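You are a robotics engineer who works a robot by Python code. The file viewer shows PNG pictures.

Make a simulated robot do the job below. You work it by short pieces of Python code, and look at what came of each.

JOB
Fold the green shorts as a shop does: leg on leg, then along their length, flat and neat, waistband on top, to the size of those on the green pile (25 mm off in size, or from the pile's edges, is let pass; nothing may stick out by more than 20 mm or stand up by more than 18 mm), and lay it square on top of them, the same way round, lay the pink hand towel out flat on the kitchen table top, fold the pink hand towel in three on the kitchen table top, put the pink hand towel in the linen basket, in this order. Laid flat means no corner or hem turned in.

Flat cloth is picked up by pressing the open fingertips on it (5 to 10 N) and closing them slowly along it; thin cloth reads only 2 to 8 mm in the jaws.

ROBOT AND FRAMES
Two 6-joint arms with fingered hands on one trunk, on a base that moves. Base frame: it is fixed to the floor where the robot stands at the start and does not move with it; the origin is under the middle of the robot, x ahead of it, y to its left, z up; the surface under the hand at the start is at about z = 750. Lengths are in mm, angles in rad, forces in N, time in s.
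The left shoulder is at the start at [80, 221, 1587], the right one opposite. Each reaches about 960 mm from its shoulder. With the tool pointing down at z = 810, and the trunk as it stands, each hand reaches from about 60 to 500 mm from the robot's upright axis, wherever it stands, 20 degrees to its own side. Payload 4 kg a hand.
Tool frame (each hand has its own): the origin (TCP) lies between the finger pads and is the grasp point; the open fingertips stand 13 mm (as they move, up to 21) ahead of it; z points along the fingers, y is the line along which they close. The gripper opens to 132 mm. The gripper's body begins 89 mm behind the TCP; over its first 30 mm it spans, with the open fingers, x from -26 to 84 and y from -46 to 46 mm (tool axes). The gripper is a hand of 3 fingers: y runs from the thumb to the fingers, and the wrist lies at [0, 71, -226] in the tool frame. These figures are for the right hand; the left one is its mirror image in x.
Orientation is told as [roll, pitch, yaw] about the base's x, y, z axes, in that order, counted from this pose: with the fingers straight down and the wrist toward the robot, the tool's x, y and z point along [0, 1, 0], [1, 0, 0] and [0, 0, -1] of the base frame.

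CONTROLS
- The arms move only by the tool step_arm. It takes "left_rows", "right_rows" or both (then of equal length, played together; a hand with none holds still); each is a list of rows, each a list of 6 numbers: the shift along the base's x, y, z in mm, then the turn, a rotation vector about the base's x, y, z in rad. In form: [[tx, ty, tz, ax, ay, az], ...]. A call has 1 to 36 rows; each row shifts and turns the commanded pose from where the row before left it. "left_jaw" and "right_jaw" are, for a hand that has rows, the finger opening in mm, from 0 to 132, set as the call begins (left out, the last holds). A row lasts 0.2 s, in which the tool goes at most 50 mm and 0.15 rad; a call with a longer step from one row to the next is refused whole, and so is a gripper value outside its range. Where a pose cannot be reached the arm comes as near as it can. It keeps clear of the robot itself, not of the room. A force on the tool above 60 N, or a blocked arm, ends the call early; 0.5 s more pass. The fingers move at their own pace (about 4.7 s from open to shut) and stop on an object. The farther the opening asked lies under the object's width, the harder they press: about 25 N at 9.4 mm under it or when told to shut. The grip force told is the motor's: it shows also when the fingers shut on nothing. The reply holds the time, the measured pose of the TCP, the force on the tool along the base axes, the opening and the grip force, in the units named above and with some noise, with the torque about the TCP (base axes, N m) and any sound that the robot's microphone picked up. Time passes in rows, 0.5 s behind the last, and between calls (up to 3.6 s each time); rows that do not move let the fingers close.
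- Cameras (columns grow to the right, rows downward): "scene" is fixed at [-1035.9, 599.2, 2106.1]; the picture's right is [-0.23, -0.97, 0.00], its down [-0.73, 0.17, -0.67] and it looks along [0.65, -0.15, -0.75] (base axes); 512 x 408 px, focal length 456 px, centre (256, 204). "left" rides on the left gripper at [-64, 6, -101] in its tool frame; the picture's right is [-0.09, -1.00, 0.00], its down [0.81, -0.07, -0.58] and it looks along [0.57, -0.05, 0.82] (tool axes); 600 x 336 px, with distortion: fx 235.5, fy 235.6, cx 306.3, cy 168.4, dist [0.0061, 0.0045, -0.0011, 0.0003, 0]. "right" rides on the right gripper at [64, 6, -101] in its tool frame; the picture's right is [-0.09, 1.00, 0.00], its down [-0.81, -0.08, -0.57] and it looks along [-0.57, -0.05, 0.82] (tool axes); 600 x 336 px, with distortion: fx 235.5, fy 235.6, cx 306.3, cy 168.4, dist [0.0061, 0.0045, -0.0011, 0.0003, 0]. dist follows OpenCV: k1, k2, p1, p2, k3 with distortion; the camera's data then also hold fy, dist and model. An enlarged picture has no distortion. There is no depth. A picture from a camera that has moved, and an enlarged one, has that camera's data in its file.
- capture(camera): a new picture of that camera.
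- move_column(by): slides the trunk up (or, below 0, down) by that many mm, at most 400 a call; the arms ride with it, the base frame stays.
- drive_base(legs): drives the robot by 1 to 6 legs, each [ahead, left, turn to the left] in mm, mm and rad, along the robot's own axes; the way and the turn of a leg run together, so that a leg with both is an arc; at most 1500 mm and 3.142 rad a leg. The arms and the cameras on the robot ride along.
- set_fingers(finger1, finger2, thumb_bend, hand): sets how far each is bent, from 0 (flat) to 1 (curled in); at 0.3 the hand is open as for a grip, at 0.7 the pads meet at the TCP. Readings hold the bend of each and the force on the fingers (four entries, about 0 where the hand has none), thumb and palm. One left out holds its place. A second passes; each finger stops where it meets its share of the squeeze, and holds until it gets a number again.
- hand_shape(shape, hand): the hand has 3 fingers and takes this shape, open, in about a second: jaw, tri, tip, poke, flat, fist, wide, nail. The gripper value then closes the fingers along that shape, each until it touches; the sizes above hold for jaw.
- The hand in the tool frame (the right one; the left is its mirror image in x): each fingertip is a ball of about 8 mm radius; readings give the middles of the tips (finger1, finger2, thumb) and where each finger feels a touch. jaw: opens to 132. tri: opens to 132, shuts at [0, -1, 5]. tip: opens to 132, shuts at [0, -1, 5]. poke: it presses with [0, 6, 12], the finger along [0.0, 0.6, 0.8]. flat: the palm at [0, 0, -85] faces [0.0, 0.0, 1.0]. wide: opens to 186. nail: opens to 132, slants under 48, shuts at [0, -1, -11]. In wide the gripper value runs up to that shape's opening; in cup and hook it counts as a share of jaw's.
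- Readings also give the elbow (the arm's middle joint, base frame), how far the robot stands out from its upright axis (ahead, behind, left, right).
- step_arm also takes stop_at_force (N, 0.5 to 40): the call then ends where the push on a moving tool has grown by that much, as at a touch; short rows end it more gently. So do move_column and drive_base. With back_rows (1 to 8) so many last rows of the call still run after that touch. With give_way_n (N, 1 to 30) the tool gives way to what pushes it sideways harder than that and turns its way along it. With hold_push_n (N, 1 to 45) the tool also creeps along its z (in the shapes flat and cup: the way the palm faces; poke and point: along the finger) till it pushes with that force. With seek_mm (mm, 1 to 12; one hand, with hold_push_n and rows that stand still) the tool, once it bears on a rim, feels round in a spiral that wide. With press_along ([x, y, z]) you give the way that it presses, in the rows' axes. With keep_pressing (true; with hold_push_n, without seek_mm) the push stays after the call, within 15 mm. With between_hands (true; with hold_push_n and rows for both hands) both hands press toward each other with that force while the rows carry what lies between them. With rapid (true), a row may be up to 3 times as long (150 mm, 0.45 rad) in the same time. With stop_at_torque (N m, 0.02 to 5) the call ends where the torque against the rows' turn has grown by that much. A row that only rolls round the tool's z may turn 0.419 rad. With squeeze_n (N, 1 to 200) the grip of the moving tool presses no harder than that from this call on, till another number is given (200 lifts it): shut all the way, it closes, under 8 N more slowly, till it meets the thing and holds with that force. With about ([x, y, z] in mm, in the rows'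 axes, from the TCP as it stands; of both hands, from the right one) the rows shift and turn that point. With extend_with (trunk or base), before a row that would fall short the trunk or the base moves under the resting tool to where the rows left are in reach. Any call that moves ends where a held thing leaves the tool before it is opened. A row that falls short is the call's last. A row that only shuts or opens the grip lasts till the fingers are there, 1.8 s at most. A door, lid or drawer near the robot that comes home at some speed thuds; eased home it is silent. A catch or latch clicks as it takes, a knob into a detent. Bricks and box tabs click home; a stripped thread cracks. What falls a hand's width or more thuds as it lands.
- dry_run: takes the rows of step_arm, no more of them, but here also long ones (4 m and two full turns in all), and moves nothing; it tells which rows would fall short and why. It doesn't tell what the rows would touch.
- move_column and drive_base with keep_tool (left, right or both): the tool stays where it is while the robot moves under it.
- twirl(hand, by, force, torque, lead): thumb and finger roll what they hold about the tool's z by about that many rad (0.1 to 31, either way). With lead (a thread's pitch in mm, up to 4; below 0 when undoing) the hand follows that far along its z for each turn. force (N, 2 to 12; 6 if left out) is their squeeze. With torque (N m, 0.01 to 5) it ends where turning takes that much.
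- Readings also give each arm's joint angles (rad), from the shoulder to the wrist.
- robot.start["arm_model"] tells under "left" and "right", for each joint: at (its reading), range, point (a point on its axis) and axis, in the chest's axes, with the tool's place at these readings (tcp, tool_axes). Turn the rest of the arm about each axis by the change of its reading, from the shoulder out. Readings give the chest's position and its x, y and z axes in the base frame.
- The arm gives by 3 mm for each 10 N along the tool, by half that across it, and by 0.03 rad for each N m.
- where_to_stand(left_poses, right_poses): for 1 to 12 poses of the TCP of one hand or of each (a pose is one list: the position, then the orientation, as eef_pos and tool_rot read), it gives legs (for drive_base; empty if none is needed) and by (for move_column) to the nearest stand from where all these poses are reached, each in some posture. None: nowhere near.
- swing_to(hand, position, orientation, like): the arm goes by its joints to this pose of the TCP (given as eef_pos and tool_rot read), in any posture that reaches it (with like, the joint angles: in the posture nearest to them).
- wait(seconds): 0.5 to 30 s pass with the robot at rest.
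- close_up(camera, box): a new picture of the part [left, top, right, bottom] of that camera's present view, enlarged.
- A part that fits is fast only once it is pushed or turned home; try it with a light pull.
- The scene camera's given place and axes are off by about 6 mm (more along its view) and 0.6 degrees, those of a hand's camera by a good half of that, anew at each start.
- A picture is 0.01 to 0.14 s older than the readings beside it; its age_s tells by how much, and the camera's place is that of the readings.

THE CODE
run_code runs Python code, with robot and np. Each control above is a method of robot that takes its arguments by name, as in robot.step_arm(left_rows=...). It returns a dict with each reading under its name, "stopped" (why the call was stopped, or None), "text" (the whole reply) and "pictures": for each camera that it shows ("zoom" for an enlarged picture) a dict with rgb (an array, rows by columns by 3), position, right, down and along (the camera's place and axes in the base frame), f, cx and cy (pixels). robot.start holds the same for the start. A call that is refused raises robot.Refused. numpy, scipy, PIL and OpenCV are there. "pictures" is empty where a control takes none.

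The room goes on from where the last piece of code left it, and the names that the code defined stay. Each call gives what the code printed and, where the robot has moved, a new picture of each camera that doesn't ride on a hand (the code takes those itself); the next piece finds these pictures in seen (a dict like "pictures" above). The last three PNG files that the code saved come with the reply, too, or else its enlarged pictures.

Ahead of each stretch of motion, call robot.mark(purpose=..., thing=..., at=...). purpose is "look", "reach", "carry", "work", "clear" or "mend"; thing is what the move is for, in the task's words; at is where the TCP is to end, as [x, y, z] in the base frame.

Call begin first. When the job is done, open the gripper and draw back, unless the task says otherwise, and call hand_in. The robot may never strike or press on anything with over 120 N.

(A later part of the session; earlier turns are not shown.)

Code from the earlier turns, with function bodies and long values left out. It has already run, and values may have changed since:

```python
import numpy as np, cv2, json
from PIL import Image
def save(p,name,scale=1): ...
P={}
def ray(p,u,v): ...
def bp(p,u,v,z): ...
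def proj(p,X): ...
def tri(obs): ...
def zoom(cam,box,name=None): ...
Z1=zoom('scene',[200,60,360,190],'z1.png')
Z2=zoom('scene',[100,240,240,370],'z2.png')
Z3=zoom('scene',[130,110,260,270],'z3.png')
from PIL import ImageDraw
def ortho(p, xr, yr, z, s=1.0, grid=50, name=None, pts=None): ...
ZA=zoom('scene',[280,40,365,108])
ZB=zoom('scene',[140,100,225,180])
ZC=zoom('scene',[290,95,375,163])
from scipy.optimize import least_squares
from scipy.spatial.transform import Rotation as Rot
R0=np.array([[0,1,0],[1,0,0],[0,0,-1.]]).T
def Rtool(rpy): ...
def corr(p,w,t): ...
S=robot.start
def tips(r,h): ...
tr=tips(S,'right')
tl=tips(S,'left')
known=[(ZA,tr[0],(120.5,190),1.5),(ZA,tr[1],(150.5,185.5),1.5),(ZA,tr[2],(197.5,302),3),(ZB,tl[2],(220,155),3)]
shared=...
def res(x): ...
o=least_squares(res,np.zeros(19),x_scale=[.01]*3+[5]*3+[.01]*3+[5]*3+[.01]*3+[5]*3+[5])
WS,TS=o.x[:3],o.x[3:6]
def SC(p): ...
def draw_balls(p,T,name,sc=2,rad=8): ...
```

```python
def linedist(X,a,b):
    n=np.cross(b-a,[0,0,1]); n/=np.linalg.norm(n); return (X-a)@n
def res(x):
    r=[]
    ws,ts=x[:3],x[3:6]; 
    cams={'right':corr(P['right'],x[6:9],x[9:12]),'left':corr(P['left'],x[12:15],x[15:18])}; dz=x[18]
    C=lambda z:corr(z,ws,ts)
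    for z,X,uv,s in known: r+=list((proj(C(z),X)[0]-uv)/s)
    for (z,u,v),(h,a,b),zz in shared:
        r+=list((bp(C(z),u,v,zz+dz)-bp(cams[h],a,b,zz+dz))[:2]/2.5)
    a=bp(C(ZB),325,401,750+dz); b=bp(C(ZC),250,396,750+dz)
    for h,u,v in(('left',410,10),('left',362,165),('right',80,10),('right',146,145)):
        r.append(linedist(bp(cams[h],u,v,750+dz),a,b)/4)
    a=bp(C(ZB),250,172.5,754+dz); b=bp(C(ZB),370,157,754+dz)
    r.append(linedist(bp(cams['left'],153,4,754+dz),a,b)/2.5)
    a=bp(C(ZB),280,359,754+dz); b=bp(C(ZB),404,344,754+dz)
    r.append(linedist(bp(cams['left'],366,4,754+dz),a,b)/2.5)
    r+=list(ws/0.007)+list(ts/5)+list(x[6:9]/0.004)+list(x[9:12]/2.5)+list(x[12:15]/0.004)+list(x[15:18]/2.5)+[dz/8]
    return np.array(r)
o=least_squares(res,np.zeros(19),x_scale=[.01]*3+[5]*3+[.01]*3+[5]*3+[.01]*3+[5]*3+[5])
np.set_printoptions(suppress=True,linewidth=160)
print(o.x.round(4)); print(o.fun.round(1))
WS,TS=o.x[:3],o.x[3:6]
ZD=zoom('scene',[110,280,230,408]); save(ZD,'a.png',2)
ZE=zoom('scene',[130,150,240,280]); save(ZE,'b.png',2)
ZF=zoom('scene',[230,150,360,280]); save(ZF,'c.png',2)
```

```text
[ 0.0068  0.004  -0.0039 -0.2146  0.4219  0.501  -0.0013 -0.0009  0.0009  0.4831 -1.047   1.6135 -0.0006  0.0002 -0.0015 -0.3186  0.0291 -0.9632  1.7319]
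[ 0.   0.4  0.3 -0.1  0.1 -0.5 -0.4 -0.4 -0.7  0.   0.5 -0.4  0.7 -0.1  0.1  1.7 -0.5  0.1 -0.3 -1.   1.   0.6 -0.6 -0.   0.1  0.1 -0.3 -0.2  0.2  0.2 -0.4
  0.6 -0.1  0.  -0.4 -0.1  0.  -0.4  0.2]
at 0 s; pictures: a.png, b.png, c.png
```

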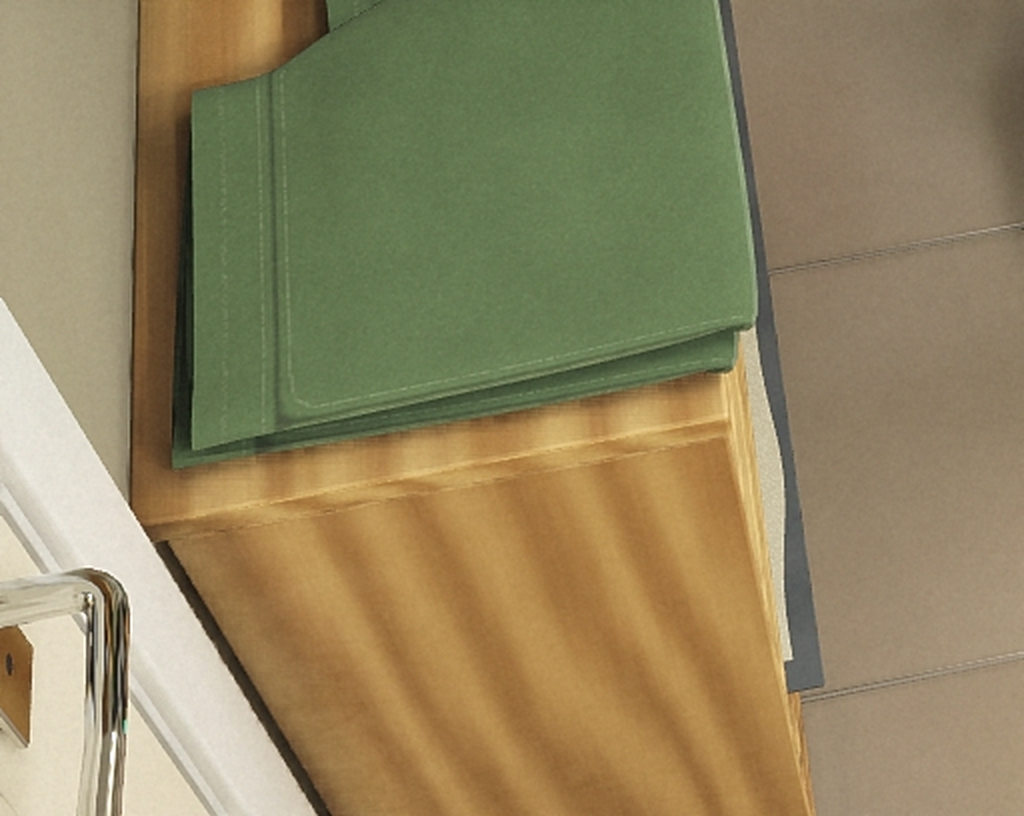

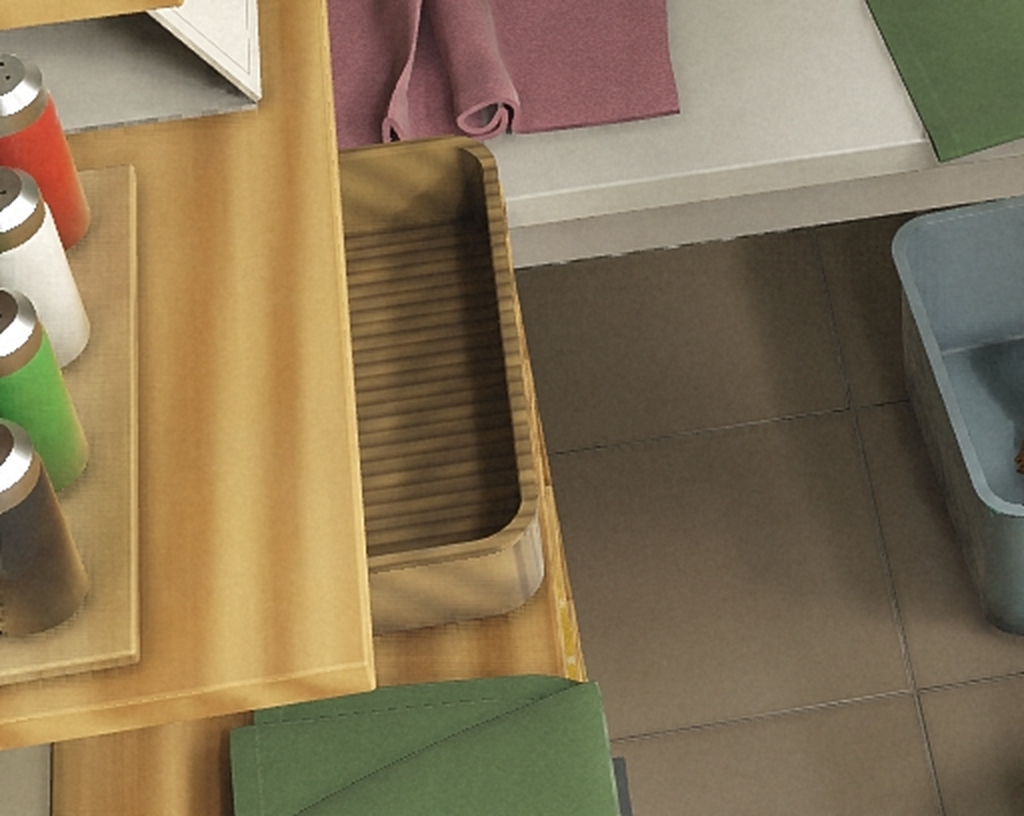

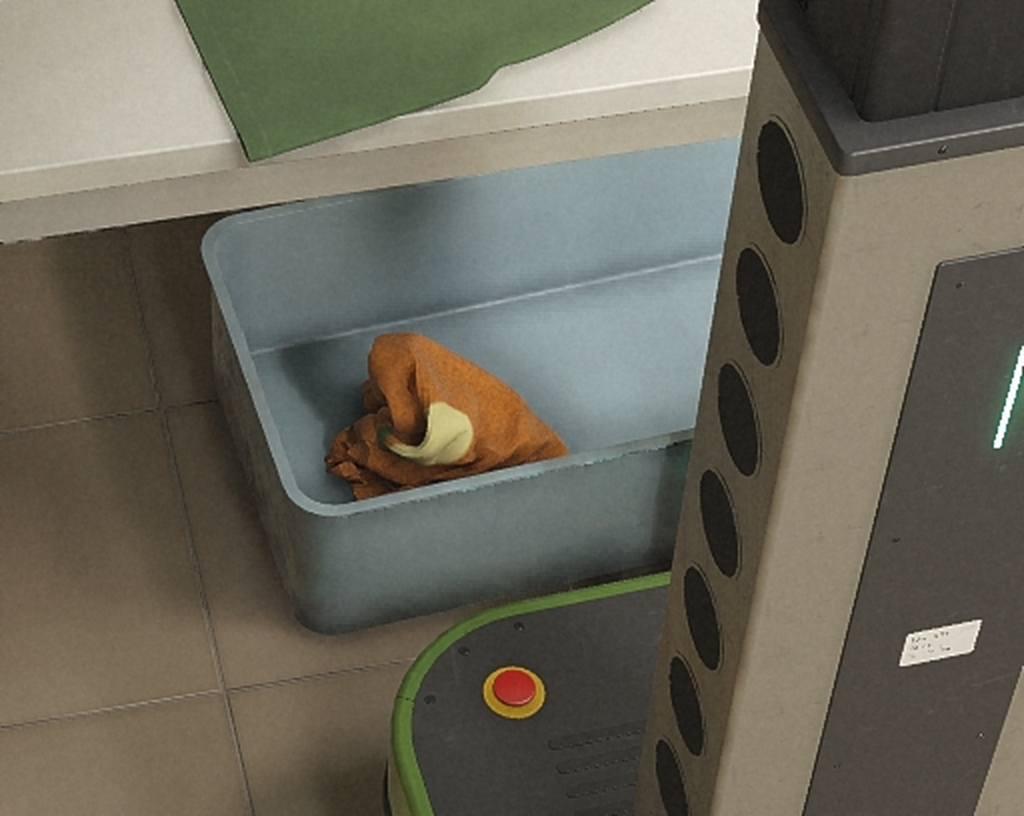

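```python
ZT=752
ortho(SC(Z1),(250,1000),(-300,450),ZT+2,1.3,name='o1.png')
ortho(SC(Z2),(-700,-100),(520,1020),780,1.6,name='o2.png')
print('basket rim corner',tri([(SC(ZE),243,75),(P['left'],455,101)]))
for n,(u,v) in dict(hemfarout=(51,98),hemfarin=(99,205),hemnearin=(112,234),hemnearout=(171,364),crotch=(227,194),seamwb=(366,162),wbfar=(352,81),tabfarR=(405,48)).items():
    print(n,bp(SC(Z1),u,v,ZT+2).round())
for z in (700,750,800,850):
  print(z,{n:bp(SC(Z2),u,v,z).round()[:2].tolist() for n,(u,v) in dict(wbout=(99,170),wbin=(99,346),foldin=(376,286),foldout=(346,58),hemout=(163,81),sbcorner=(362,333),sbback=(76,387)).items()})
ortho(SC(ZE),(-300,350),(520,920),830,1.4,name='o3.png')
```

```text
basket rim corner (array([279.20622134, 602.38183737, 838.37834782]), [0.2, 0.2])
hemfarout [920. 363. 754.]
hemfarin [634. 340. 754.]
hemnearin [564. 334. 754.]
hemnearout [284. 311. 754.]
crotch [614. 148. 754.]
seamwb [640. -78. 754.]
wbfar [ 850. -123.  754.]
tabfarR [ 920. -239.  754.]
700 {'wbout': [-125.0, 884.0], 'wbin': [-334.0, 892.0], 'foldin': [-334.0, 605.0], 'foldout': [-39.0, 593.0], 'hemout': [-21.0, 807.0], 'sbcorner': [-382.0, 627.0], 'sbback': [-372.0, 916.0]}
750 {'wbout': [-157.0, 874.0], 'wbin': [-359.0, 881.0], 'foldin': [-359.0, 605.0], 'foldout': [-75.0, 593.0], 'hemout': [-57.0, 800.0], 'sbcorner': [-405.0, 626.0], 'sbback': [-395.0, 905.0]}
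800 {'wbout': [-190.0, 864.0], 'wbin': [-383.0, 871.0], 'foldin': [-384.0, 605.0], 'foldout': [-110.0, 593.0], 'hemout': [-94.0, 792.0], 'sbcorner': [-429.0, 625.0], 'sbback': [-419.0, 893.0]}
850 {'wbout': [-222.0, 854.0], 'wbin': [-408.0, 861.0], 'foldin': [-409.0, 604.0], 'foldout': [-145.0, 594.0], 'hemout': [-130.0, 785.0], 'sbcorner': [-452.0, 624.0], 'sbback': [-443.0, 882.0]}
at 0 s; pictures: o1.png, o2.png, o3.png
```

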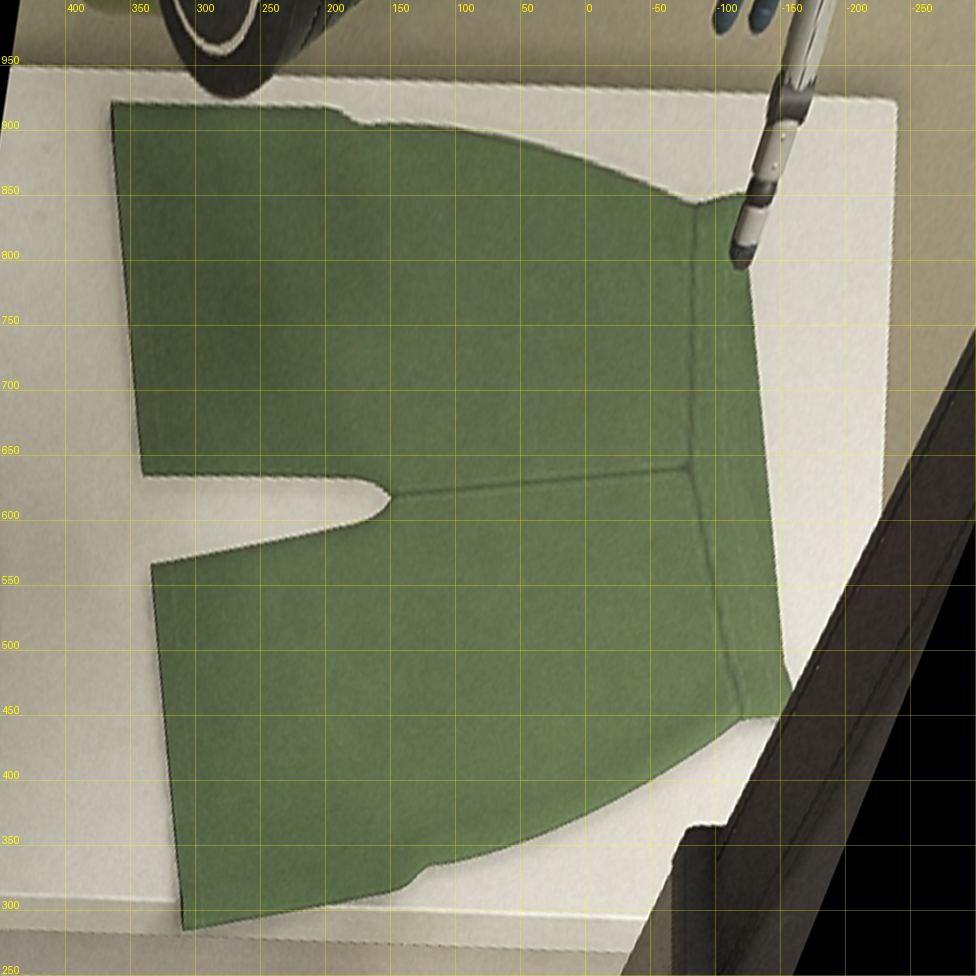

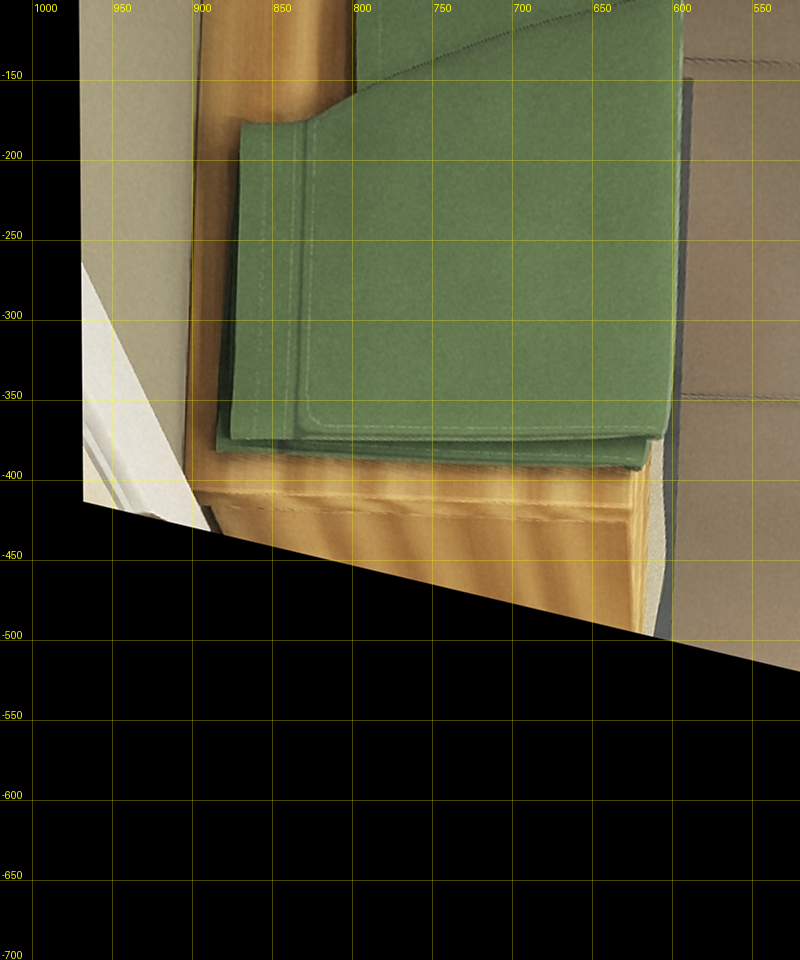

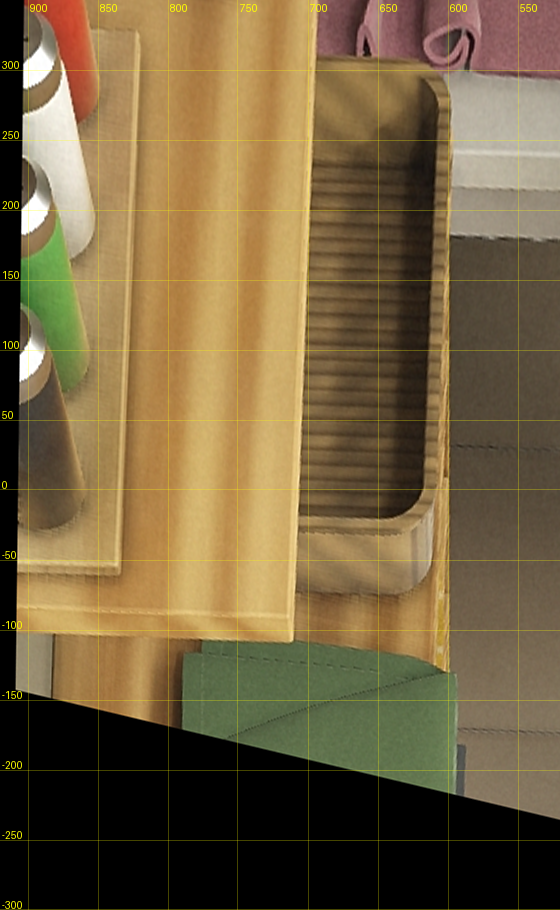

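```python
Sc=SC(P['scene'])
ortho(Sc,(-900,1200),(-1400,1000),0,0.45,grid=100,name='o1.png')
def ony(p,u,v,y):
    o,d=ray(p,u,v); return o+d*(y-o[1])/d[1]
for yw in (890,910):
    a=ony(Sc,55,270,yw); print('shelf1 back',a.round(),'front near',bp(Sc,162.5,257,a[2]).round(),'front far',bp(Sc,150,77,a[2]).round())
print('tub rim',[bp(SC(ZF),160,255,z).round() for z in (200,250,300)],'tub foot',bp(SC(ZF),160,316,0).round(),bp(SC(ZF),240,300,0).round())
ZG=zoom('scene',[225,120,300,180]); save(ZG,'a.png',2)
ZH=zoom('right',[200,110,300,180]); save(ZH,'b.png',2)
```

```text
shelf1 back [-431.  890. 1310.] front near [-450.  670. 1310.] front far [ 237.  642. 1310.]
shelf1 back [-389.  910. 1256.] front near [-410.  675. 1256.] front far [ 325.  645. 1256.]
tub rim [array([407., 226., 200.]), array([369., 236., 250.]), array([331., 245., 300.])] tub foot [423. 220.   0.] [424.  70.   0.]
at 0 s; pictures: o1.png, a.png, b.png
```

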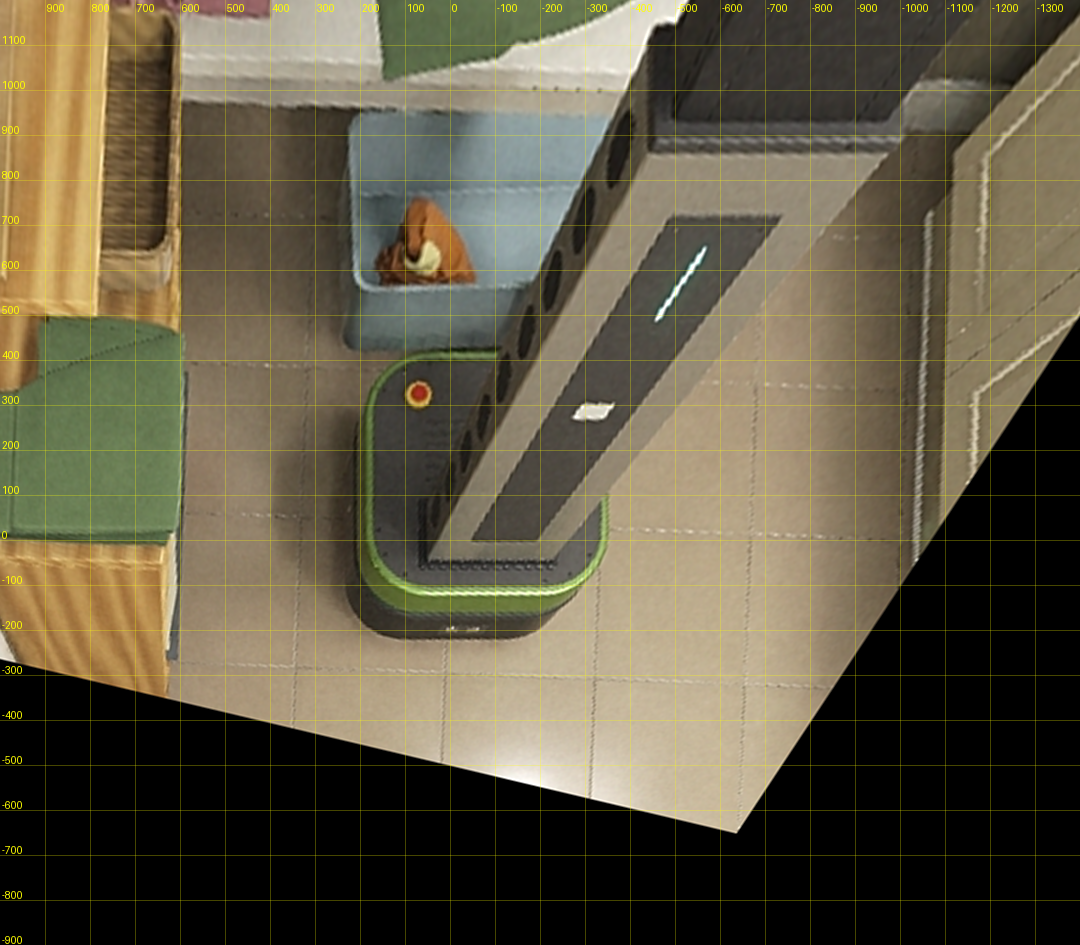

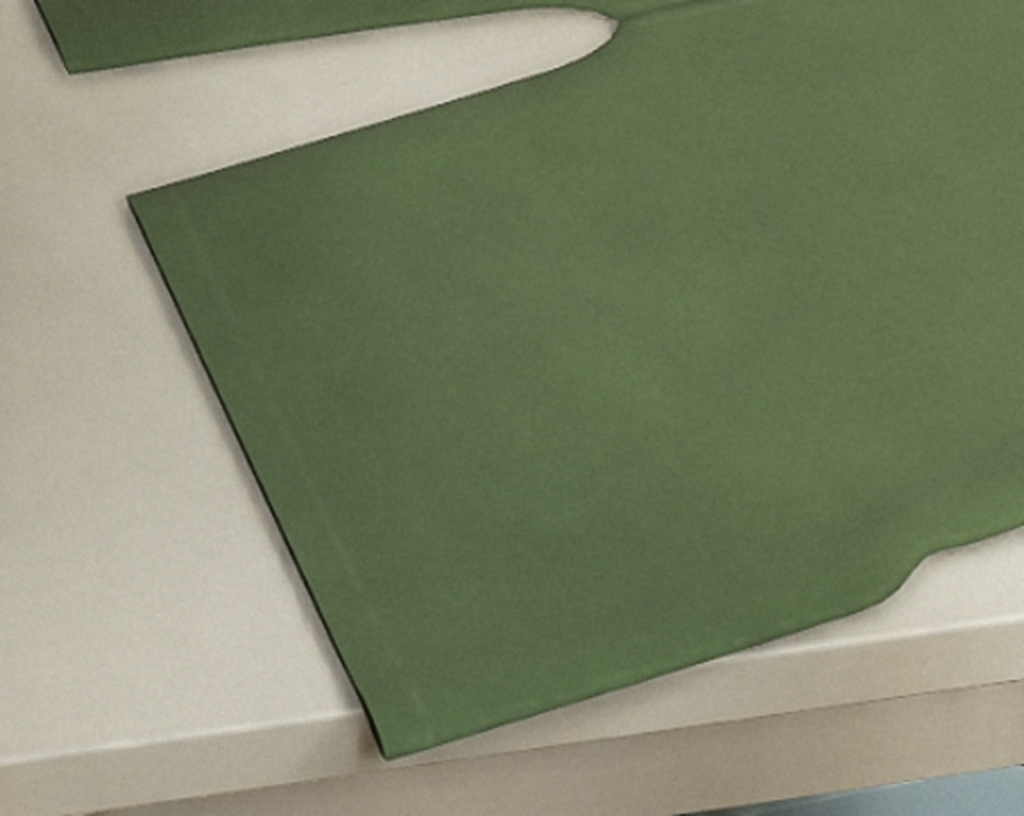

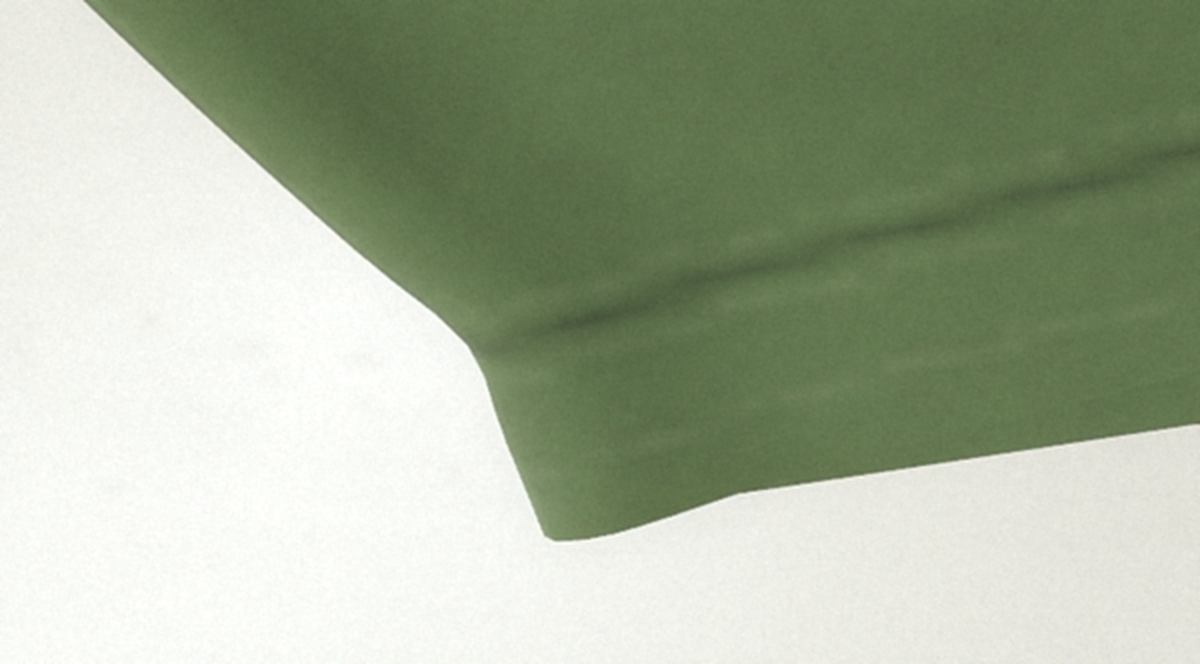

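```python
AM=robot.start['arm_model']
def rotm(a,t):
    x,y,z=a; K=np.array([[0,-z,y],[z,0,-x],[-y,x,0]]); return np.eye(3)+np.sin(t)*K+(1-np.cos(t))*K@K
IDX=[0,1,3,4,5,6]
MOD={}
for h in('left','right'):
    m=AM[h]; ax=np.array(m['axis'],float)
    MOD[h]=dict(at=np.array(m['at']),rng=np.array(m['range']),pt=np.array(m['point'],float),ax=np.array([a/np.linalg.norm(a) if a.any() else a for a in ax]),tcp=np.array(m['tcp']),R=Rot.from_matrix(np.array(m['tool_axes']).T).as_matrix())
def fk(h,q,full=False):
    m=MOD[h]; R=np.eye(3); t=np.zeros(3); pts=[];axs=[]
    for i in range(7):
        pts.append(R@m['pt'][i]+t); axs.append(R@m['ax'][i])
        if i==2: continue
        Ri=rotm(m['ax'][i],q[i]-m['at'][i]); t=t+R@(m['pt'][i]-Ri@m['pt'][i]); R=R@Ri
    return (R@m['tcp']+t,R@m['R'],np.array(pts),np.array(axs))
def Rz(a): return rotm([0,0,1],a)
def Ry(a): return rotm([0,1,0],a)
def Rx(a): return rotm([1,0,0],a)
def ik(h,p,R,stand,q0,it=60):
    # stand=(x,y,heading,chest z)
    C=np.array([stand[0]+2.3*np.cos(stand[2]),stand[1]+2.3,stand[3]]); B=Rz(stand[2])
    pl=B.T@(np.array(p)-C); Rl=B.T@R; q=np.array(q0,float); m=MOD[h]
    for k in range(it):
        t,Rc,pts,axs=fk(h,q)
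        e=np.r_[(pl-t)/300,Rot.from_matrix(Rl@Rc.T).as_rotvec()]
        if np.abs(e).max()<3e-4: break
        J=np.array([np.r_[np.cross(axs[i],t-pts[i])/300,axs[i]] for i in IDX]).T
        dq=np.linalg.solve(J.T@J+2e-3*np.eye(6),J.T@e); n=np.abs(dq).max()
        if n>0.4: dq*=0.4/n
        q[IDX]+=dq; q=np.clip(q,m['rng'][:,0],m['rng'][:,1])
    t,Rc,pts,axs=fk(h,q)
    ep=np.linalg.norm(pl-t); er=np.linalg.norm(Rot.from_matrix(Rl@Rc.T).as_rotvec())
    return q,ep,er,(pts@B.T+C)
def margin(h,q):
    r=MOD[h]['rng']; return np.minimum(q-r[:,0],r[:,1]-q)[IDX].min()
def allik(h,p,R,stand):
    sols=[]
    for q4 in(-2.3,-0.8,0.8,2.3):
      for q5 in(-1.2,1.2):
        for q6 in(-2,0,2):
            q,ep,er,pts=ik(h,p,R,stand,[0,0.7,0,0.9,q4,q5,q6])
            if ep<1.5 and er<0.01 and not any(np.abs(q-s[0]).max()<0.1 for s in sols): sols.append((q,pts))
    return sols
def ori(yaw,tilt=0,tdir=0):
    # fingers down with that yaw, then tilted so that they point toward world azimuth tdir
    return Rz(tdir)@Ry(-tilt)@Rz(-tdir)@Rz(yaw)@R0
D=np.deg2rad
for cz in(1150,1250,1350):
  for h,p in(('left',[888,340,765]),('right',[822,-103,765])):
    for yaw in(0,45,90,135,180,-45,-90,-135):
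        s=allik(h,p,ori(D(yaw)),(120,110,0,cz))
        for q,pts in s: print(cz,h,yaw,q.round(2),'elbow',pts[3].round(),'wrist',pts[5].round())
```

```text
1150 left 90 [ 0.12  1.1   0.    0.5   0.7  -1.67  1.51] elbow [ 547.  371. 1016.] wrist [888. 411. 991.]
1150 left 90 [ 0.12  1.1   0.    0.51 -2.44  1.67 -1.63] elbow [ 547.  371. 1016.] wrist [888. 411. 991.]
1150 left 135 [ 0.09  0.84  0.    1.02 -2.61  1.4  -0.85] elbow [501. 359. 929.] wrist [838. 390. 991.]
1150 left 135 [ 0.09  0.84  0.    1.02  0.53 -1.4   2.3 ] elbow [501. 359. 929.] wrist [838. 390. 991.]
1150 left -90 [-0.09  1.08  0.    0.54 -0.7  -1.67 -1.54] elbow [ 546.  300. 1010.] wrist [888. 269. 991.]
1150 left -90 [-0.09  1.08  0.    0.54  2.44  1.67  1.6 ] elbow [ 546.  300. 1010.] wrist [888. 269. 991.]
1150 left -135 [-0.06  0.83  0.    1.03 -0.51 -1.39 -2.32] elbow [500. 312. 927.] wrist [838. 290. 991.]
1150 left -135 [-0.06  0.83  0.    1.03  2.63  1.39  0.82] elbow [500. 312. 927.] wrist [838. 290. 991.]
1150 right 90 [-0.13  0.79  0.    1.11 -0.74 -1.9  -1.7 ] elbow [489. -74. 914.] wrist [822. -32. 991.]
1150 right 90 [-0.13  0.79  0.    1.11  2.4   1.9   1.44] elbow [489. -74. 914.] wrist [822. -32. 991.]
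1150 right 135 [-0.1   0.64  0.    1.39 -0.52 -1.55 -2.38] elbow [451. -85. 872.] wrist [772. -53. 991.]
1150 right 135 [-0.1   0.64  0.    1.39  2.62  1.55  0.77] elbow [451. -85. 872.] wrist [772. -53. 991.]
1150 right -90 [ 0.1   0.78  0.    1.12  0.74 -1.89  1.72] elbow [ 488. -140.  912.] wrist [ 822. -174.  991.]
1150 right -90 [ 0.1   0.78  0.    1.12 -2.4   1.89 -1.42] elbow [ 489. -140.  912.] wrist [ 822. -174.  991.]
1150 right -135 [ 0.07  0.63  0.    1.4  -2.63  1.54 -0.74] elbow [ 450. -129.  871.] wrist [ 772. -153.  991.]
1150 right -135 [ 0.07  0.63  0.    1.4   0.51 -1.54  2.4 ] elbow [ 450. -129.  871.] wrist [ 772. -153.  991.]
1250 left 135 [ 0.09  0.82  0.    0.76 -2.57  1.16 -0.99] elbow [ 497.  358. 1023.] wrist [838. 390. 991.]
1250 left 135 [ 0.09  0.82  0.    0.76  0.57 -1.16  2.15] elbow [ 497.  358. 1024.] wrist [838. 390. 991.]
1250 left -135 [-0.06  0.81  0.    0.78 -0.56 -1.15 -2.18] elbow [ 496.  312. 1021.] wrist [838. 290. 991.]
1250 left -135 [-0.06  0.81  0.    0.78  2.59  1.15  0.97] elbow [ 496.  312. 1021.] wrist [838. 290. 991.]
1250 right 90 [-0.13  0.76  0.    0.88 -0.7  -1.71 -1.52] elbow [ 481.  -75. 1004.] wrist [822. -32. 991.]
1250 right 90 [-0.12  0.76  0.    0.88  2.44  1.71  1.62] elbow [ 481.  -75. 1004.] wrist [822. -32. 991.]
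1250 right 135 [-0.1   0.57  0.    1.21 -0.54 -1.33 -2.25] elbow [431. -87. 955.] wrist [772. -53. 991.]
1250 right 135 [-0.1   0.57  0.    1.21  2.6   1.33  0.89] elbow [432. -87. 956.] wrist [772. -53. 991.]
1250 right -90 [ 0.1   0.75  0.    0.9   0.7  -1.7   1.54] elbow [ 480. -139. 1002.] wrist [ 822. -174.  991.]
1250 right -90 [ 0.1   0.75  0.    0.9  -2.44  1.7  -1.6 ] elbow [ 480. -139. 1002.] wrist [ 822. -174.  991.]
1250 right -135 [ 0.07  0.57  0.    1.22 -2.62  1.32 -0.87] elbow [ 431. -128.  954.] wrist [ 772. -153.  991.]
1250 right -135 [ 0.07  0.57  0.    1.22  0.52 -1.32  2.27] elbow [ 431. -128.  954.] wrist [ 772. -153.  991.]
1350 right 135 [-0.1   0.59  0.    0.89 -0.6  -1.08 -2.07] elbow [ 437.  -87. 1060.] wrist [772. -53. 991.]
1350 right 135 [-0.1   0.59  0.    0.89  2.54  1.08  1.07] elbow [ 437.  -87. 1060.] wrist [772. -53. 991.]
1350 right -90 [ 0.1   0.95  0.    0.21  0.72 -1.32  1.23] elbow [ 523. -144. 1163.] wrist [ 820. -173.  991.]
1350 right -135 [ 0.07  0.58  0.    0.9  -2.55  1.06 -1.04] elbow [ 435. -128. 1058.] wrist [ 772. -153.  991.]
1350 right -135 [ 0.07  0.58  0.    0.9   0.59 -1.06  2.1 ] elbow [ 435. -128. 1058.] wrist [ 772. -153.  991.]
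at 0 s; pictures: none, as the robot has not moved
```

```python
from scipy.interpolate import CubicSpline, PchipInterpolator
from scipy.spatial.transform import Slerp
L=dict(robot.start)
def upd(r):
    global L
    L.update({k:v for k,v in r.items() if k not in('pictures',)}); return r
def pos(h): return np.array(L[h+'_eef_pos'],float)
def rot(h): return Rtool(L[h+'_tool_rot'])
def stand(): s=L['robot x, y, heading']; return (s[0],s[1],s[2],L['chest position'][2])
def show(r=None,hs=('left','right')):
    r=r or L
    print('t',L['clock'],'stopped',L.get('stopped'),'stand',np.round(stand(),3))
    for h in hs: print(' ',h,pos(h),np.round(L[h+'_tool_rot'],3),'F',L[h+'_contact_force'],'w',L[h+'_gripper_width'],'g',L[h+'_gripper_force'],'q',np.round(L[h+'_joint angles'],2))
def ease(n,a=0.25):
    t=np.linspace(0,1,2001); v=np.minimum(1,np.minimum(t,1-t)/a+0.12); s=np.cumsum(v); s=(s-s[0])/(s[-1]-s[0])
    return np.interp(np.linspace(0,1,n+1),t,s)
def curve(wps,ts=None):
    Pw=np.array([w[0] for w in wps],float); Rw=Rot.from_matrix([w[1] for w in wps])
    if ts is None:
        d=np.linalg.norm(np.diff(Pw,axis=0),axis=1)/50; a=(Rw[1:]*Rw[:-1].inv()).magnitude()/0.15
        ts=np.r_[0,np.cumsum(np.maximum(np.maximum(d,a),1e-3))]; ts/=ts[-1]
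    f=PchipInterpolator(ts,Pw); g=Slerp(ts,Rw)
    return lambda s:(f(s),g(np.clip(s,0,1)).as_matrix())
def sample(fn,n,a=0.25): return [fn(s) for s in ease(n,a)]
def torows(ps): return [list(map(float,np.r_[b[0]-a[0],Rot.from_matrix(b[1]@a[1].T).as_rotvec()])) for a,b in zip(ps[:-1],ps[1:])]
def need(fn,v=45,w=0.14,a=0.25):
    for n in range(1,120):
        r=np.array(torows(sample(fn,n,a)))
        if np.linalg.norm(r[:,:3],axis=1).max()<=v and np.linalg.norm(r[:,3:],axis=1).max()<=w: return n
def check(h,ps,st,q0,every=1,pr=True):
    q=np.array(q0,float); worst=0
    for i,(p,R) in enumerate(ps):
        s=st[i] if isinstance(st,list) else st
        q,ep,er,pts=ik(h,p,R,s,q); worst=max(worst,ep,er*200)
        if pr and (i%every==0 or ep>2 or er>0.01 or i==len(ps)-1): print(h,i,np.round(p),'err',round(ep,1),round(er,3),'q',q[IDX].round(2),'elb',pts[3].round(),'wr',pts[5].round())
    return q,worst
# shorts' frame: a = along the centre seam toward the hem, b = toward the far side
C0=np.array([614,148,754.]); a_=np.array([-0.090,0.996,0]); a_/=np.linalg.norm(a_); b_=np.array([a_[1],-a_[0],0])
for n,p in dict(hfo=(920,363),hno=(284,311),hfi=(634,340),hni=(564,334),seam=(640,-78),wf=(850,-126),wn=(446,-158)).items():
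    d=np.r_[p,754]-C0; print(n,round(d@a_),round(d@b_))
for h,c,yaw,q0 in(('left',(897,340),-140,[-0.06,.81,0,.78,-.56,-1.15,-2.18]),('right',(828,-104),150,[-.1,.57,0,1.21,-.54,-1.33,-2.25])):
    d=np.r_[c,754]-C0; r=d@b_-15; ps=[];st=[]
    for th in np.linspace(0,np.pi,13):
        p=C0+a_*(d@a_)+b_*r*np.cos(th)+np.array([0,0,r*np.sin(th)+15]); ps.append((p,rotm(a_,-D(50)*th/np.pi)@ori(D(yaw))))
        st.append((120 if th<1.2 else (-10 if th<1.9 else -130),110,0,1260))
    check(h,ps,st,q0)
```

```text
hfo 187 324
hno 192 -314
hfi 189 37
hni 190 -33
seam -227 6
wf -294 210
wn -290 -195
left 0 [882. 339. 769.] err 0.0 0.0 q [-0.06  0.77  0.84 -0.51 -1.12 -2.27] elb [ 485.  314. 1018.] wr [828. 293. 995.]
left 1 [872. 338. 843.] err 0.0 0.0 q [-0.07  0.69  1.19 -0.49 -1.29 -2.37] elb [465. 313. 996.] wr [ 802.  291. 1063.]
left 2 [844. 335. 911.] err 0.0 0.0 q [-0.08  0.62  1.49 -0.49 -1.45 -2.45] elb [448. 311. 979.] wr [ 758.  287. 1126.]
left 3 [799. 331. 970.] err 0.0 0.0 q [-0.1   0.56  1.79 -0.51 -1.59 -2.51] elb [429. 308. 964.] wr [ 698.  282. 1178.]
left 4 [ 741.  326. 1015.] err 0.1 0.0 q [-0.13  0.49  2.07 -0.55 -1.72 -2.58] elb [408. 304. 949.] wr [ 624.  275. 1215.]
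left 5 [ 672.  320. 1043.] err 0.0 0.0 q [-0.13  0.62  1.9  -0.55 -1.61 -2.53] elb [314. 298. 978.] wr [ 542.  267. 1234.]
left 6 [ 599.  313. 1053.] err 0.1 0.0 q [-0.18  0.47  2.2  -0.61 -1.69 -2.57] elb [270. 294. 945.] wr [ 455.  260. 1233.]
left 7 [ 526.  306. 1043.] err 0.1 0.0 q [-0.26  0.29  2.45 -0.68 -1.69 -2.55] elb [206. 295. 912.] wr [ 369.  252. 1212.]
left 8 [ 458.  300. 1015.] err 0.1 0.0 q [-0.25  0.25  2.3  -0.69 -1.48 -2.41] elb [ 76. 299. 908.] wr [ 289.  245. 1172.]
left 9 [399. 295. 970.] err 0.0 0.0 q [-0.33 -0.02  2.43 -0.79 -1.34 -2.25] elb [-23. 322. 885.] wr [ 220.  238. 1114.]
left 10 [354. 291. 911.] err 0.0 0.0 q [-0.42 -0.29  2.42 -0.98 -1.17 -1.94] elb [-117.  361.  891.] wr [ 165.  233. 1041.]
left 11 [326. 288. 843.] err 0.0 0.0 q [-0.51 -0.47  2.29 -1.23 -1.06 -1.53] elb [-169.  397.  908.] wr [128. 230. 958.]
left 12 [316. 288. 769.] err 0.0 0.0 q [-0.57 -0.51  2.06 -1.48 -1.03 -1.14] elb [-178.  411.  914.] wr [110. 228. 870.]
right 0 [ 813. -105.  769.] err 0.1 0.0 q [-0.07  0.5   1.31 -0.39 -1.23 -2.52] elb [411. -95. 950.] wr [752. -70. 995.]
right 1 [ 807. -106.  814.] err 0.0 0.0 q [-0.07  0.46  1.49 -0.38 -1.3  -2.55] elb [399. -96. 942.] wr [ 730.  -72. 1035.]
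right 2 [ 790. -107.  857.] err 0.0 0.0 q [-0.07  0.41  1.68 -0.38 -1.36 -2.58] elb [383. -97. 932.] wr [ 696.  -75. 1072.]
right 3 [ 762. -110.  893.] err 0.0 0.0 q [-0.07  0.35  1.88 -0.37 -1.42 -2.6 ] elb [361. -99. 921.] wr [ 653.  -79. 1101.]
right 4 [ 726. -113.  921.] err 0.0 0.0 q [-0.07  0.26  2.08 -0.37 -1.46 -2.62] elb [ 332. -101.  908.] wr [ 602.  -83. 1120.]
right 5 [ 684. -117.  938.] err 0.1 0.0 q [-0.05  0.44  1.83 -0.36 -1.32 -2.58] elb [ 261. -102.  937.] wr [ 546.  -89. 1129.]
right 6 [ 638. -121.  944.] err 0.0 0.0 q [-0.04  0.3   2.04 -0.35 -1.31 -2.58] elb [ 216. -105.  914.] wr [ 487.  -94. 1124.]
right 7 [ 593. -125.  938.] err 0.0 0.0 q [-0.03  0.14  2.2  -0.35 -1.25 -2.56] elb [ 159. -108.  894.] wr [ 430.  -99. 1107.]
right 8 [ 551. -129.  921.] err 0.0 0.0 q [-0.02  0.25  1.95 -0.36 -1.04 -2.49] elb [  77. -108.  906.] wr [ 376. -104. 1078.]
right 9 [ 515. -132.  893.] err 0.1 0.0 q [-0.01  0.08  2.04 -0.39 -0.9  -2.43] elb [  18. -110.  890.] wr [ 329. -108. 1037.]
right 10 [ 487. -135.  857.] err 0.0 0.0 q [ 0.   -0.06  2.05 -0.46 -0.7  -2.31] elb [ -37. -111.  883.] wr [ 291. -112.  987.]
right 11 [ 470. -136.  814.] err 0.0 0.0 q [ 0.01 -0.17  1.98 -0.63 -0.49 -2.1 ] elb [ -76. -110.  884.] wr [ 265. -114.  930.]
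right 12 [ 464. -137.  769.] err 0.1 0.0 q [ 0.02 -0.21  1.84 -1.06 -0.32 -1.62] elb [ -93. -110.  885.] wr [ 251. -115.  870.]
at 0 s; pictures: none, as the robot has not moved
```

```python
C0=np.array([619,148.5,754.])
YL,YR=D(-145),D(155)
def yawcurve(h,p1,y1,y0=None,via=None):
    p0=pos(h); R_0=rot(h); y0=L[h+'_tool_rot'][2] if y0 is None else y0
    E=Rot.from_matrix(R_0@ori(y0).T).as_rotvec()
    f=PchipInterpolator(np.linspace(0,1,2+(len(via) if via else 0)),np.array([p0]+(via or [])+[p1],float))
    return lambda s:(f(s),Rot.from_rotvec(E*(1-s)).as_matrix()@ori(y0+(y1-y0)*s))
fl=yawcurve('left',[640,240,975],YL); fr=yawcurve('right',[640,-205,975],YR,via=[[620,-100,975]])
n=max(need(fl,w=0.145,a=0.15),need(fr,w=0.145,a=0.15)); print(n)
pl,pr=sample(fl,n,0.15),sample(fr,n,0.15)
check('left',pl,stand(),L['left_joint angles'],4);check('right',pr,stand(),L['right_joint angles'],4)
print(robot.dry_run(left_rows=torows(pl),right_rows=torows(pr))['text'])
```

```text
22
left 0 [442. 594. 990.] err 0.0 0.0 q [ 0.71  0.58  0.87 -0.47 -1.98 -0.78] elb [ 259.  376. 1295.] wr [ 513.  595. 1216.]
left 4 [470. 544. 988.] err 0.0 0.0 q [ 0.58  0.48  1.03 -0.58 -1.91 -1.02] elb [ 253.  334. 1272.] wr [ 536.  520. 1214.]
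left 8 [511. 472. 985.] err 0.0 0.0 q [ 0.39  0.38  1.18 -0.67 -1.76 -1.33] elb [ 240.  287. 1253.] wr [ 556.  418. 1211.]
left 12 [551. 399. 982.] err 0.0 0.0 q [ 0.22  0.32  1.26 -0.7  -1.55 -1.61] elb [ 230.  255. 1243.] wr [ 564.  329. 1208.]
left 16 [592. 326. 979.] err 0.0 0.0 q [ 0.07  0.3   1.27 -0.65 -1.31 -1.91] elb [ 227.  233. 1241.] wr [ 568.  260. 1204.]
left 20 [631. 255. 976.] err 0.0 0.0 q [-0.03  0.33  1.22 -0.52 -1.06 -2.25] elb [ 237.  218. 1245.] wr [ 578.  209. 1201.]
left 22 [640. 240. 975.] err 0.0 0.0 q [-0.05  0.34  1.2  -0.48 -1.01 -2.34] elb [ 241.  214. 1247.] wr [ 582.  199. 1201.]
right 0 [567.   2. 991.] err 0.0 0.0 q [-0.38  0.71  0.63  0.26 -2.    0.41] elb [ 336. -119. 1329.] wr [ 638.    2. 1217.]
right 4 [586. -26. 985.] err 0.1 0.0 q [-0.37  0.84  0.37 -0.01 -1.91 -0.01] elb [ 365. -111. 1365.] wr [ 652.    0. 1210.]
right 8 [608. -68. 977.] err 0.1 0.0 q [-0.35  0.98  0.05 -0.36 -1.64 -0.49] elb [ 394. -106. 1411.] wr [ 651.  -11. 1202.]
right 9 [613. -79. 976.] err 456.9 2.225 q [-0.34  0.96  0.48 -1.89 -2.    2.86] elb [ 391. -109. 1404.] wr [ 706.    5. 1325.]
right 10 [617. -89. 975.] err 237.2 2.246 q [-0.23  0.86  0.57 -0.71 -1.69  3.  ] elb [ 382. -149. 1371.] wr [ 706.  -72. 1286.]
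right 11 [ 620. -100.  975.] err 253.4 2.308 q [-0.24  1.16  0.03 -0.73 -1.41  3.  ] elb [ 429. -135. 1471.] wr [ 724.  -63. 1310.]
right 12 [ 623. -111.  975.] err 236.7 2.23 q [-0.25  1.14  0.03 -0.76 -1.34  3.  ] elb [ 426. -132. 1464.] wr [ 717.  -58. 1297.]
right 13 [ 626. -121.  975.] err 187.1 1.999 q [-0.24  0.87  0.48 -0.72 -1.44  3.  ] elb [ 382. -144. 1374.] wr [ 698.  -65. 1262.]
right 14 [ 629. -132.  975.] err 173.1 1.899 q [-0.25  0.86  0.48 -0.72 -1.36  3.  ] elb [ 381. -144. 1372.] wr [ 695.  -64. 1257.]
right 15 [ 631. -143.  975.] err 172.6 1.895 q [-0.25  0.96  0.25 -0.78 -1.2   3.  ] elb [ 400. -139. 1404.] wr [ 698.  -63. 1249.]
right 16 [ 634. -154.  975.] err 164.4 1.803 q [-0.24  0.96  0.23 -0.79 -1.1   3.  ] elb [ 401. -140. 1405.] wr [ 696.  -66. 1245.]
right 17 [ 636. -164.  975.] err 144.4 1.586 q [-0.21  0.84  0.45 -0.73 -1.1   3.  ] elb [ 379. -155. 1365.] wr [ 690.  -86. 1236.]
right 18 [ 637. -175.  975.] err 119.8 1.316 q [-0.18  0.61  0.86 -0.64 -1.14  3.  ] elb [ 324. -174. 1303.] wr [ 655. -111. 1232.]
right 19 [ 639. -186.  975.] err 102.5 1.125 q [-0.16  0.51  1.02 -0.57 -1.09  3.  ] elb [ 295. -186. 1278.] wr [ 631. -132. 1227.]
right 20 [ 640. -196.  975.] err 87.5 0.96 q [-0.13  0.44  1.11 -0.49 -1.04  3.  ] elb [ 274. -195. 1264.] wr [ 613. -152. 1222.]
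right 21 [ 640. -202.  975.] err 77.3 0.848 q [-0.1   0.4   1.16 -0.43 -1.    3.  ] elb [ 263. -201. 1257.] wr [ 603. -165. 1218.]
right 22 [ 640. -205.  975.] err 72.3 0.794 q [-0.09  0.39  1.18 -0.4  -0.98  3.  ] elb [ 258. -203. 1255.] wr [ 598. -171. 1216.]
every row is in reach
left fingertips at the last pose, as now bent (base frame): [[572.0, 206.0, 971.0], [586.0, 187.0, 971.0], [701.0, 282.0, 972.0]]
right fingertips at the last pose, as now bent (base frame): [[566.0, -186.0, 971.0], [576.0, -164.0, 971.0], [706.0, -238.0, 972.0]]
at 0 s; pictures: scene
```

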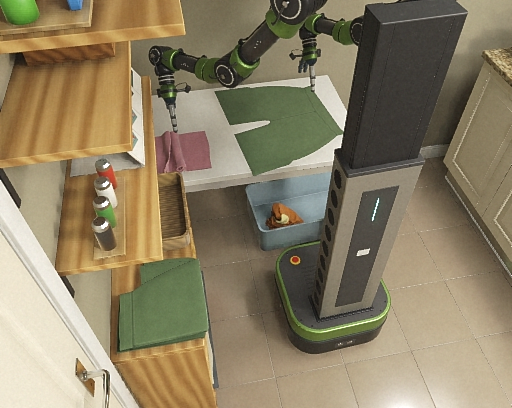

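```python
def step(**k):
    r=upd(robot.step_arm(**k)); return r
fr=yawcurve('right',[635,-205,975],YR,via=[[585,-110,980]])
pr=sample(fr,n,0.15)
q,w=check('right',pr,stand(),L['right_joint angles'],4)
print(w)
if w<3:
    robot.mark(purpose='reach',thing='green shorts',at=[897,340,765])
    r=step(left_rows=torows(pl),right_rows=torows(pr),left_jaw=36,right_jaw=36); show()
    r=upd(robot.drive_base(legs=[[118,108,-0.003]])); show(); print(r['text'][:300])
    r=upd(robot.move_column(by=-325,keep_tool='both')); show()
    print(r['text'])
    for c in('left','right'):
        P[c]=robot.capture(camera=c)['pictures'][c]; save(P[c],c+'.png',2)
```

```text
right 0 [567.   2. 991.] err 0.0 0.0 q [-0.38  0.71  0.63  0.26 -2.    0.41] elb [ 336. -119. 1329.] wr [ 638.    2. 1217.]
right 2 [567.  -9. 990.] err 4.1 0.017 q [-0.37  0.71  0.63  0.18 -2.01  0.28] elb [ 336. -120. 1328.] wr [ 638.   -0. 1215.]
right 3 [568. -19. 989.] err 8.7 0.037 q [-0.37  0.7   0.64  0.09 -2.01  0.15] elb [ 334. -121. 1326.] wr [ 637.   -2. 1214.]
right 4 [569. -31. 987.] err 11.8 0.05 q [-0.37  0.69  0.66 -0.01 -2.01 -0.01] elb [ 332. -123. 1323.] wr [ 635.   -5. 1213.]
right 5 [571. -43. 986.] err 12.4 0.052 q [-0.36  0.67  0.69 -0.11 -2.01 -0.17] elb [ 327. -125. 1318.] wr [ 633.   -8. 1212.]
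right 6 [573. -55. 985.] err 10.3 0.044 q [-0.36  0.65  0.73 -0.21 -2.01 -0.33] elb [ 322. -128. 1312.] wr [ 629.  -11. 1210.]
right 7 [575. -66. 984.] err 5.4 0.023 q [-0.36  0.62  0.77 -0.31 -2.01 -0.48] elb [ 316. -132. 1305.] wr [ 625.  -15. 1209.]
right 8 [577. -77. 983.] err 0.0 0.0 q [-0.35  0.6   0.82 -0.4  -2.   -0.64] elb [ 308. -136. 1298.] wr [ 619.  -20. 1208.]
right 12 [ 588. -121.  979.] err 0.0 0.0 q [-0.32  0.46  1.03 -0.65 -1.76 -1.21] elb [ 273. -157. 1269.] wr [ 594.  -50. 1205.]
right 16 [ 606. -161.  977.] err 0.0 0.0 q [-0.24  0.35  1.19 -0.69 -1.4  -1.74] elb [ 242. -180. 1249.] wr [ 573.  -98. 1202.]
right 20 [ 629. -197.  975.] err 0.0 0.0 q [-0.12  0.31  1.25 -0.49 -1.04 -2.33] elb [ 230. -202. 1241.] wr [ 569. -160. 1201.]
right 22 [ 635. -205.  975.] err 0.0 0.0 q [-0.09  0.31  1.25 -0.4  -0.98 -2.49] elb [ 231. -206. 1241.] wr [ 571. -175. 1201.]
12.42101781944817
at 0 s; pictures: none, as the robot has not moved
```

```python
f0=yawcurve('right',[635,-205,975],YR,via=[[597,-105,980]])
bump=PchipInterpolator([0,0.2,0.55,1],[0,D(5),0,0])
fr=lambda s:(f0(s)[0],Ry(-float(bump(s)))@f0(s)[1])
pr=sample(fr,n,0.15)
q,w=check('right',pr,stand(),L['right_joint angles'],4)
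rr=np.array(torows(pr)); print(w,np.linalg.norm(rr[:,3:],axis=1).max())
if w<3 and np.linalg.norm(rr[:,3:],axis=1).max()<0.15:
    robot.mark(purpose='reach',thing='green shorts',at=[897,340,765])
    r=step(left_rows=torows(pl),right_rows=torows(pr),left_jaw=36,right_jaw=36); show()
    r=upd(robot.drive_base(legs=[[118,108,-0.003]])); show(); print(r['text'][:300])
    r=upd(robot.move_column(by=-325,keep_tool='both')); show()
    print(r['text'])
    for c in('left','right'):
        P[c]=robot.capture(camera=c)['pictures'][c]; save(P[c],c+'.png',2)
```

```text
right 0 [567.   2. 991.] err 0.0 0.0 q [-0.38  0.71  0.63  0.26 -2.    0.41] elb [ 336. -119. 1329.] wr [ 638.    2. 1217.]
right 2 [569.  -8. 990.] err 4.1 0.017 q [-0.38  0.68  0.69  0.18 -2.01  0.29] elb [ 329. -121. 1321.] wr [ 633.    1. 1217.]
right 3 [572. -18. 989.] err 8.0 0.034 q [-0.38  0.66  0.74  0.08 -2.01  0.16] elb [ 322. -124. 1314.] wr [ 628.   -1. 1218.]
right 4 [575. -29. 987.] err 9.5 0.04 q [-0.38  0.63  0.78 -0.02 -2.01  0.01] elb [ 315. -126. 1307.] wr [ 623.   -2. 1217.]
right 5 [578. -40. 986.] err 8.1 0.034 q [-0.38  0.61  0.81 -0.13 -2.01 -0.14] elb [ 310. -128. 1302.] wr [ 620.   -5. 1216.]
right 6 [581. -51. 985.] err 4.3 0.018 q [-0.37  0.6   0.82 -0.23 -2.01 -0.3 ] elb [ 308. -130. 1300.] wr [ 618.   -7. 1214.]
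right 8 [587. -73. 983.] err 0.0 0.0 q [-0.36  0.59  0.83 -0.4  -1.97 -0.61] elb [ 306. -134. 1297.] wr [ 617.  -16. 1210.]
right 12 [ 601. -116.  979.] err 0.0 0.0 q [-0.32  0.51  0.95 -0.65 -1.74 -1.19] elb [ 288. -151. 1279.] wr [ 606.  -45. 1205.]
right 16 [ 615. -157.  977.] err 0.0 0.0 q [-0.24  0.39  1.14 -0.69 -1.39 -1.72] elb [ 253. -177. 1254.] wr [ 583.  -94. 1202.]
right 20 [ 631. -197.  975.] err 0.0 0.0 q [-0.12  0.31  1.24 -0.49 -1.04 -2.33] elb [ 232. -201. 1242.] wr [ 571. -159. 1201.]
right 22 [ 635. -205.  975.] err 0.0 0.0 q [-0.09  0.31  1.25 -0.4  -0.98 -2.49] elb [ 231. -206. 1241.] wr [ 571. -175. 1201.]
9.473894941672707 0.14082621021640068
at 0 s; pictures: none, as the robot has not moved
```

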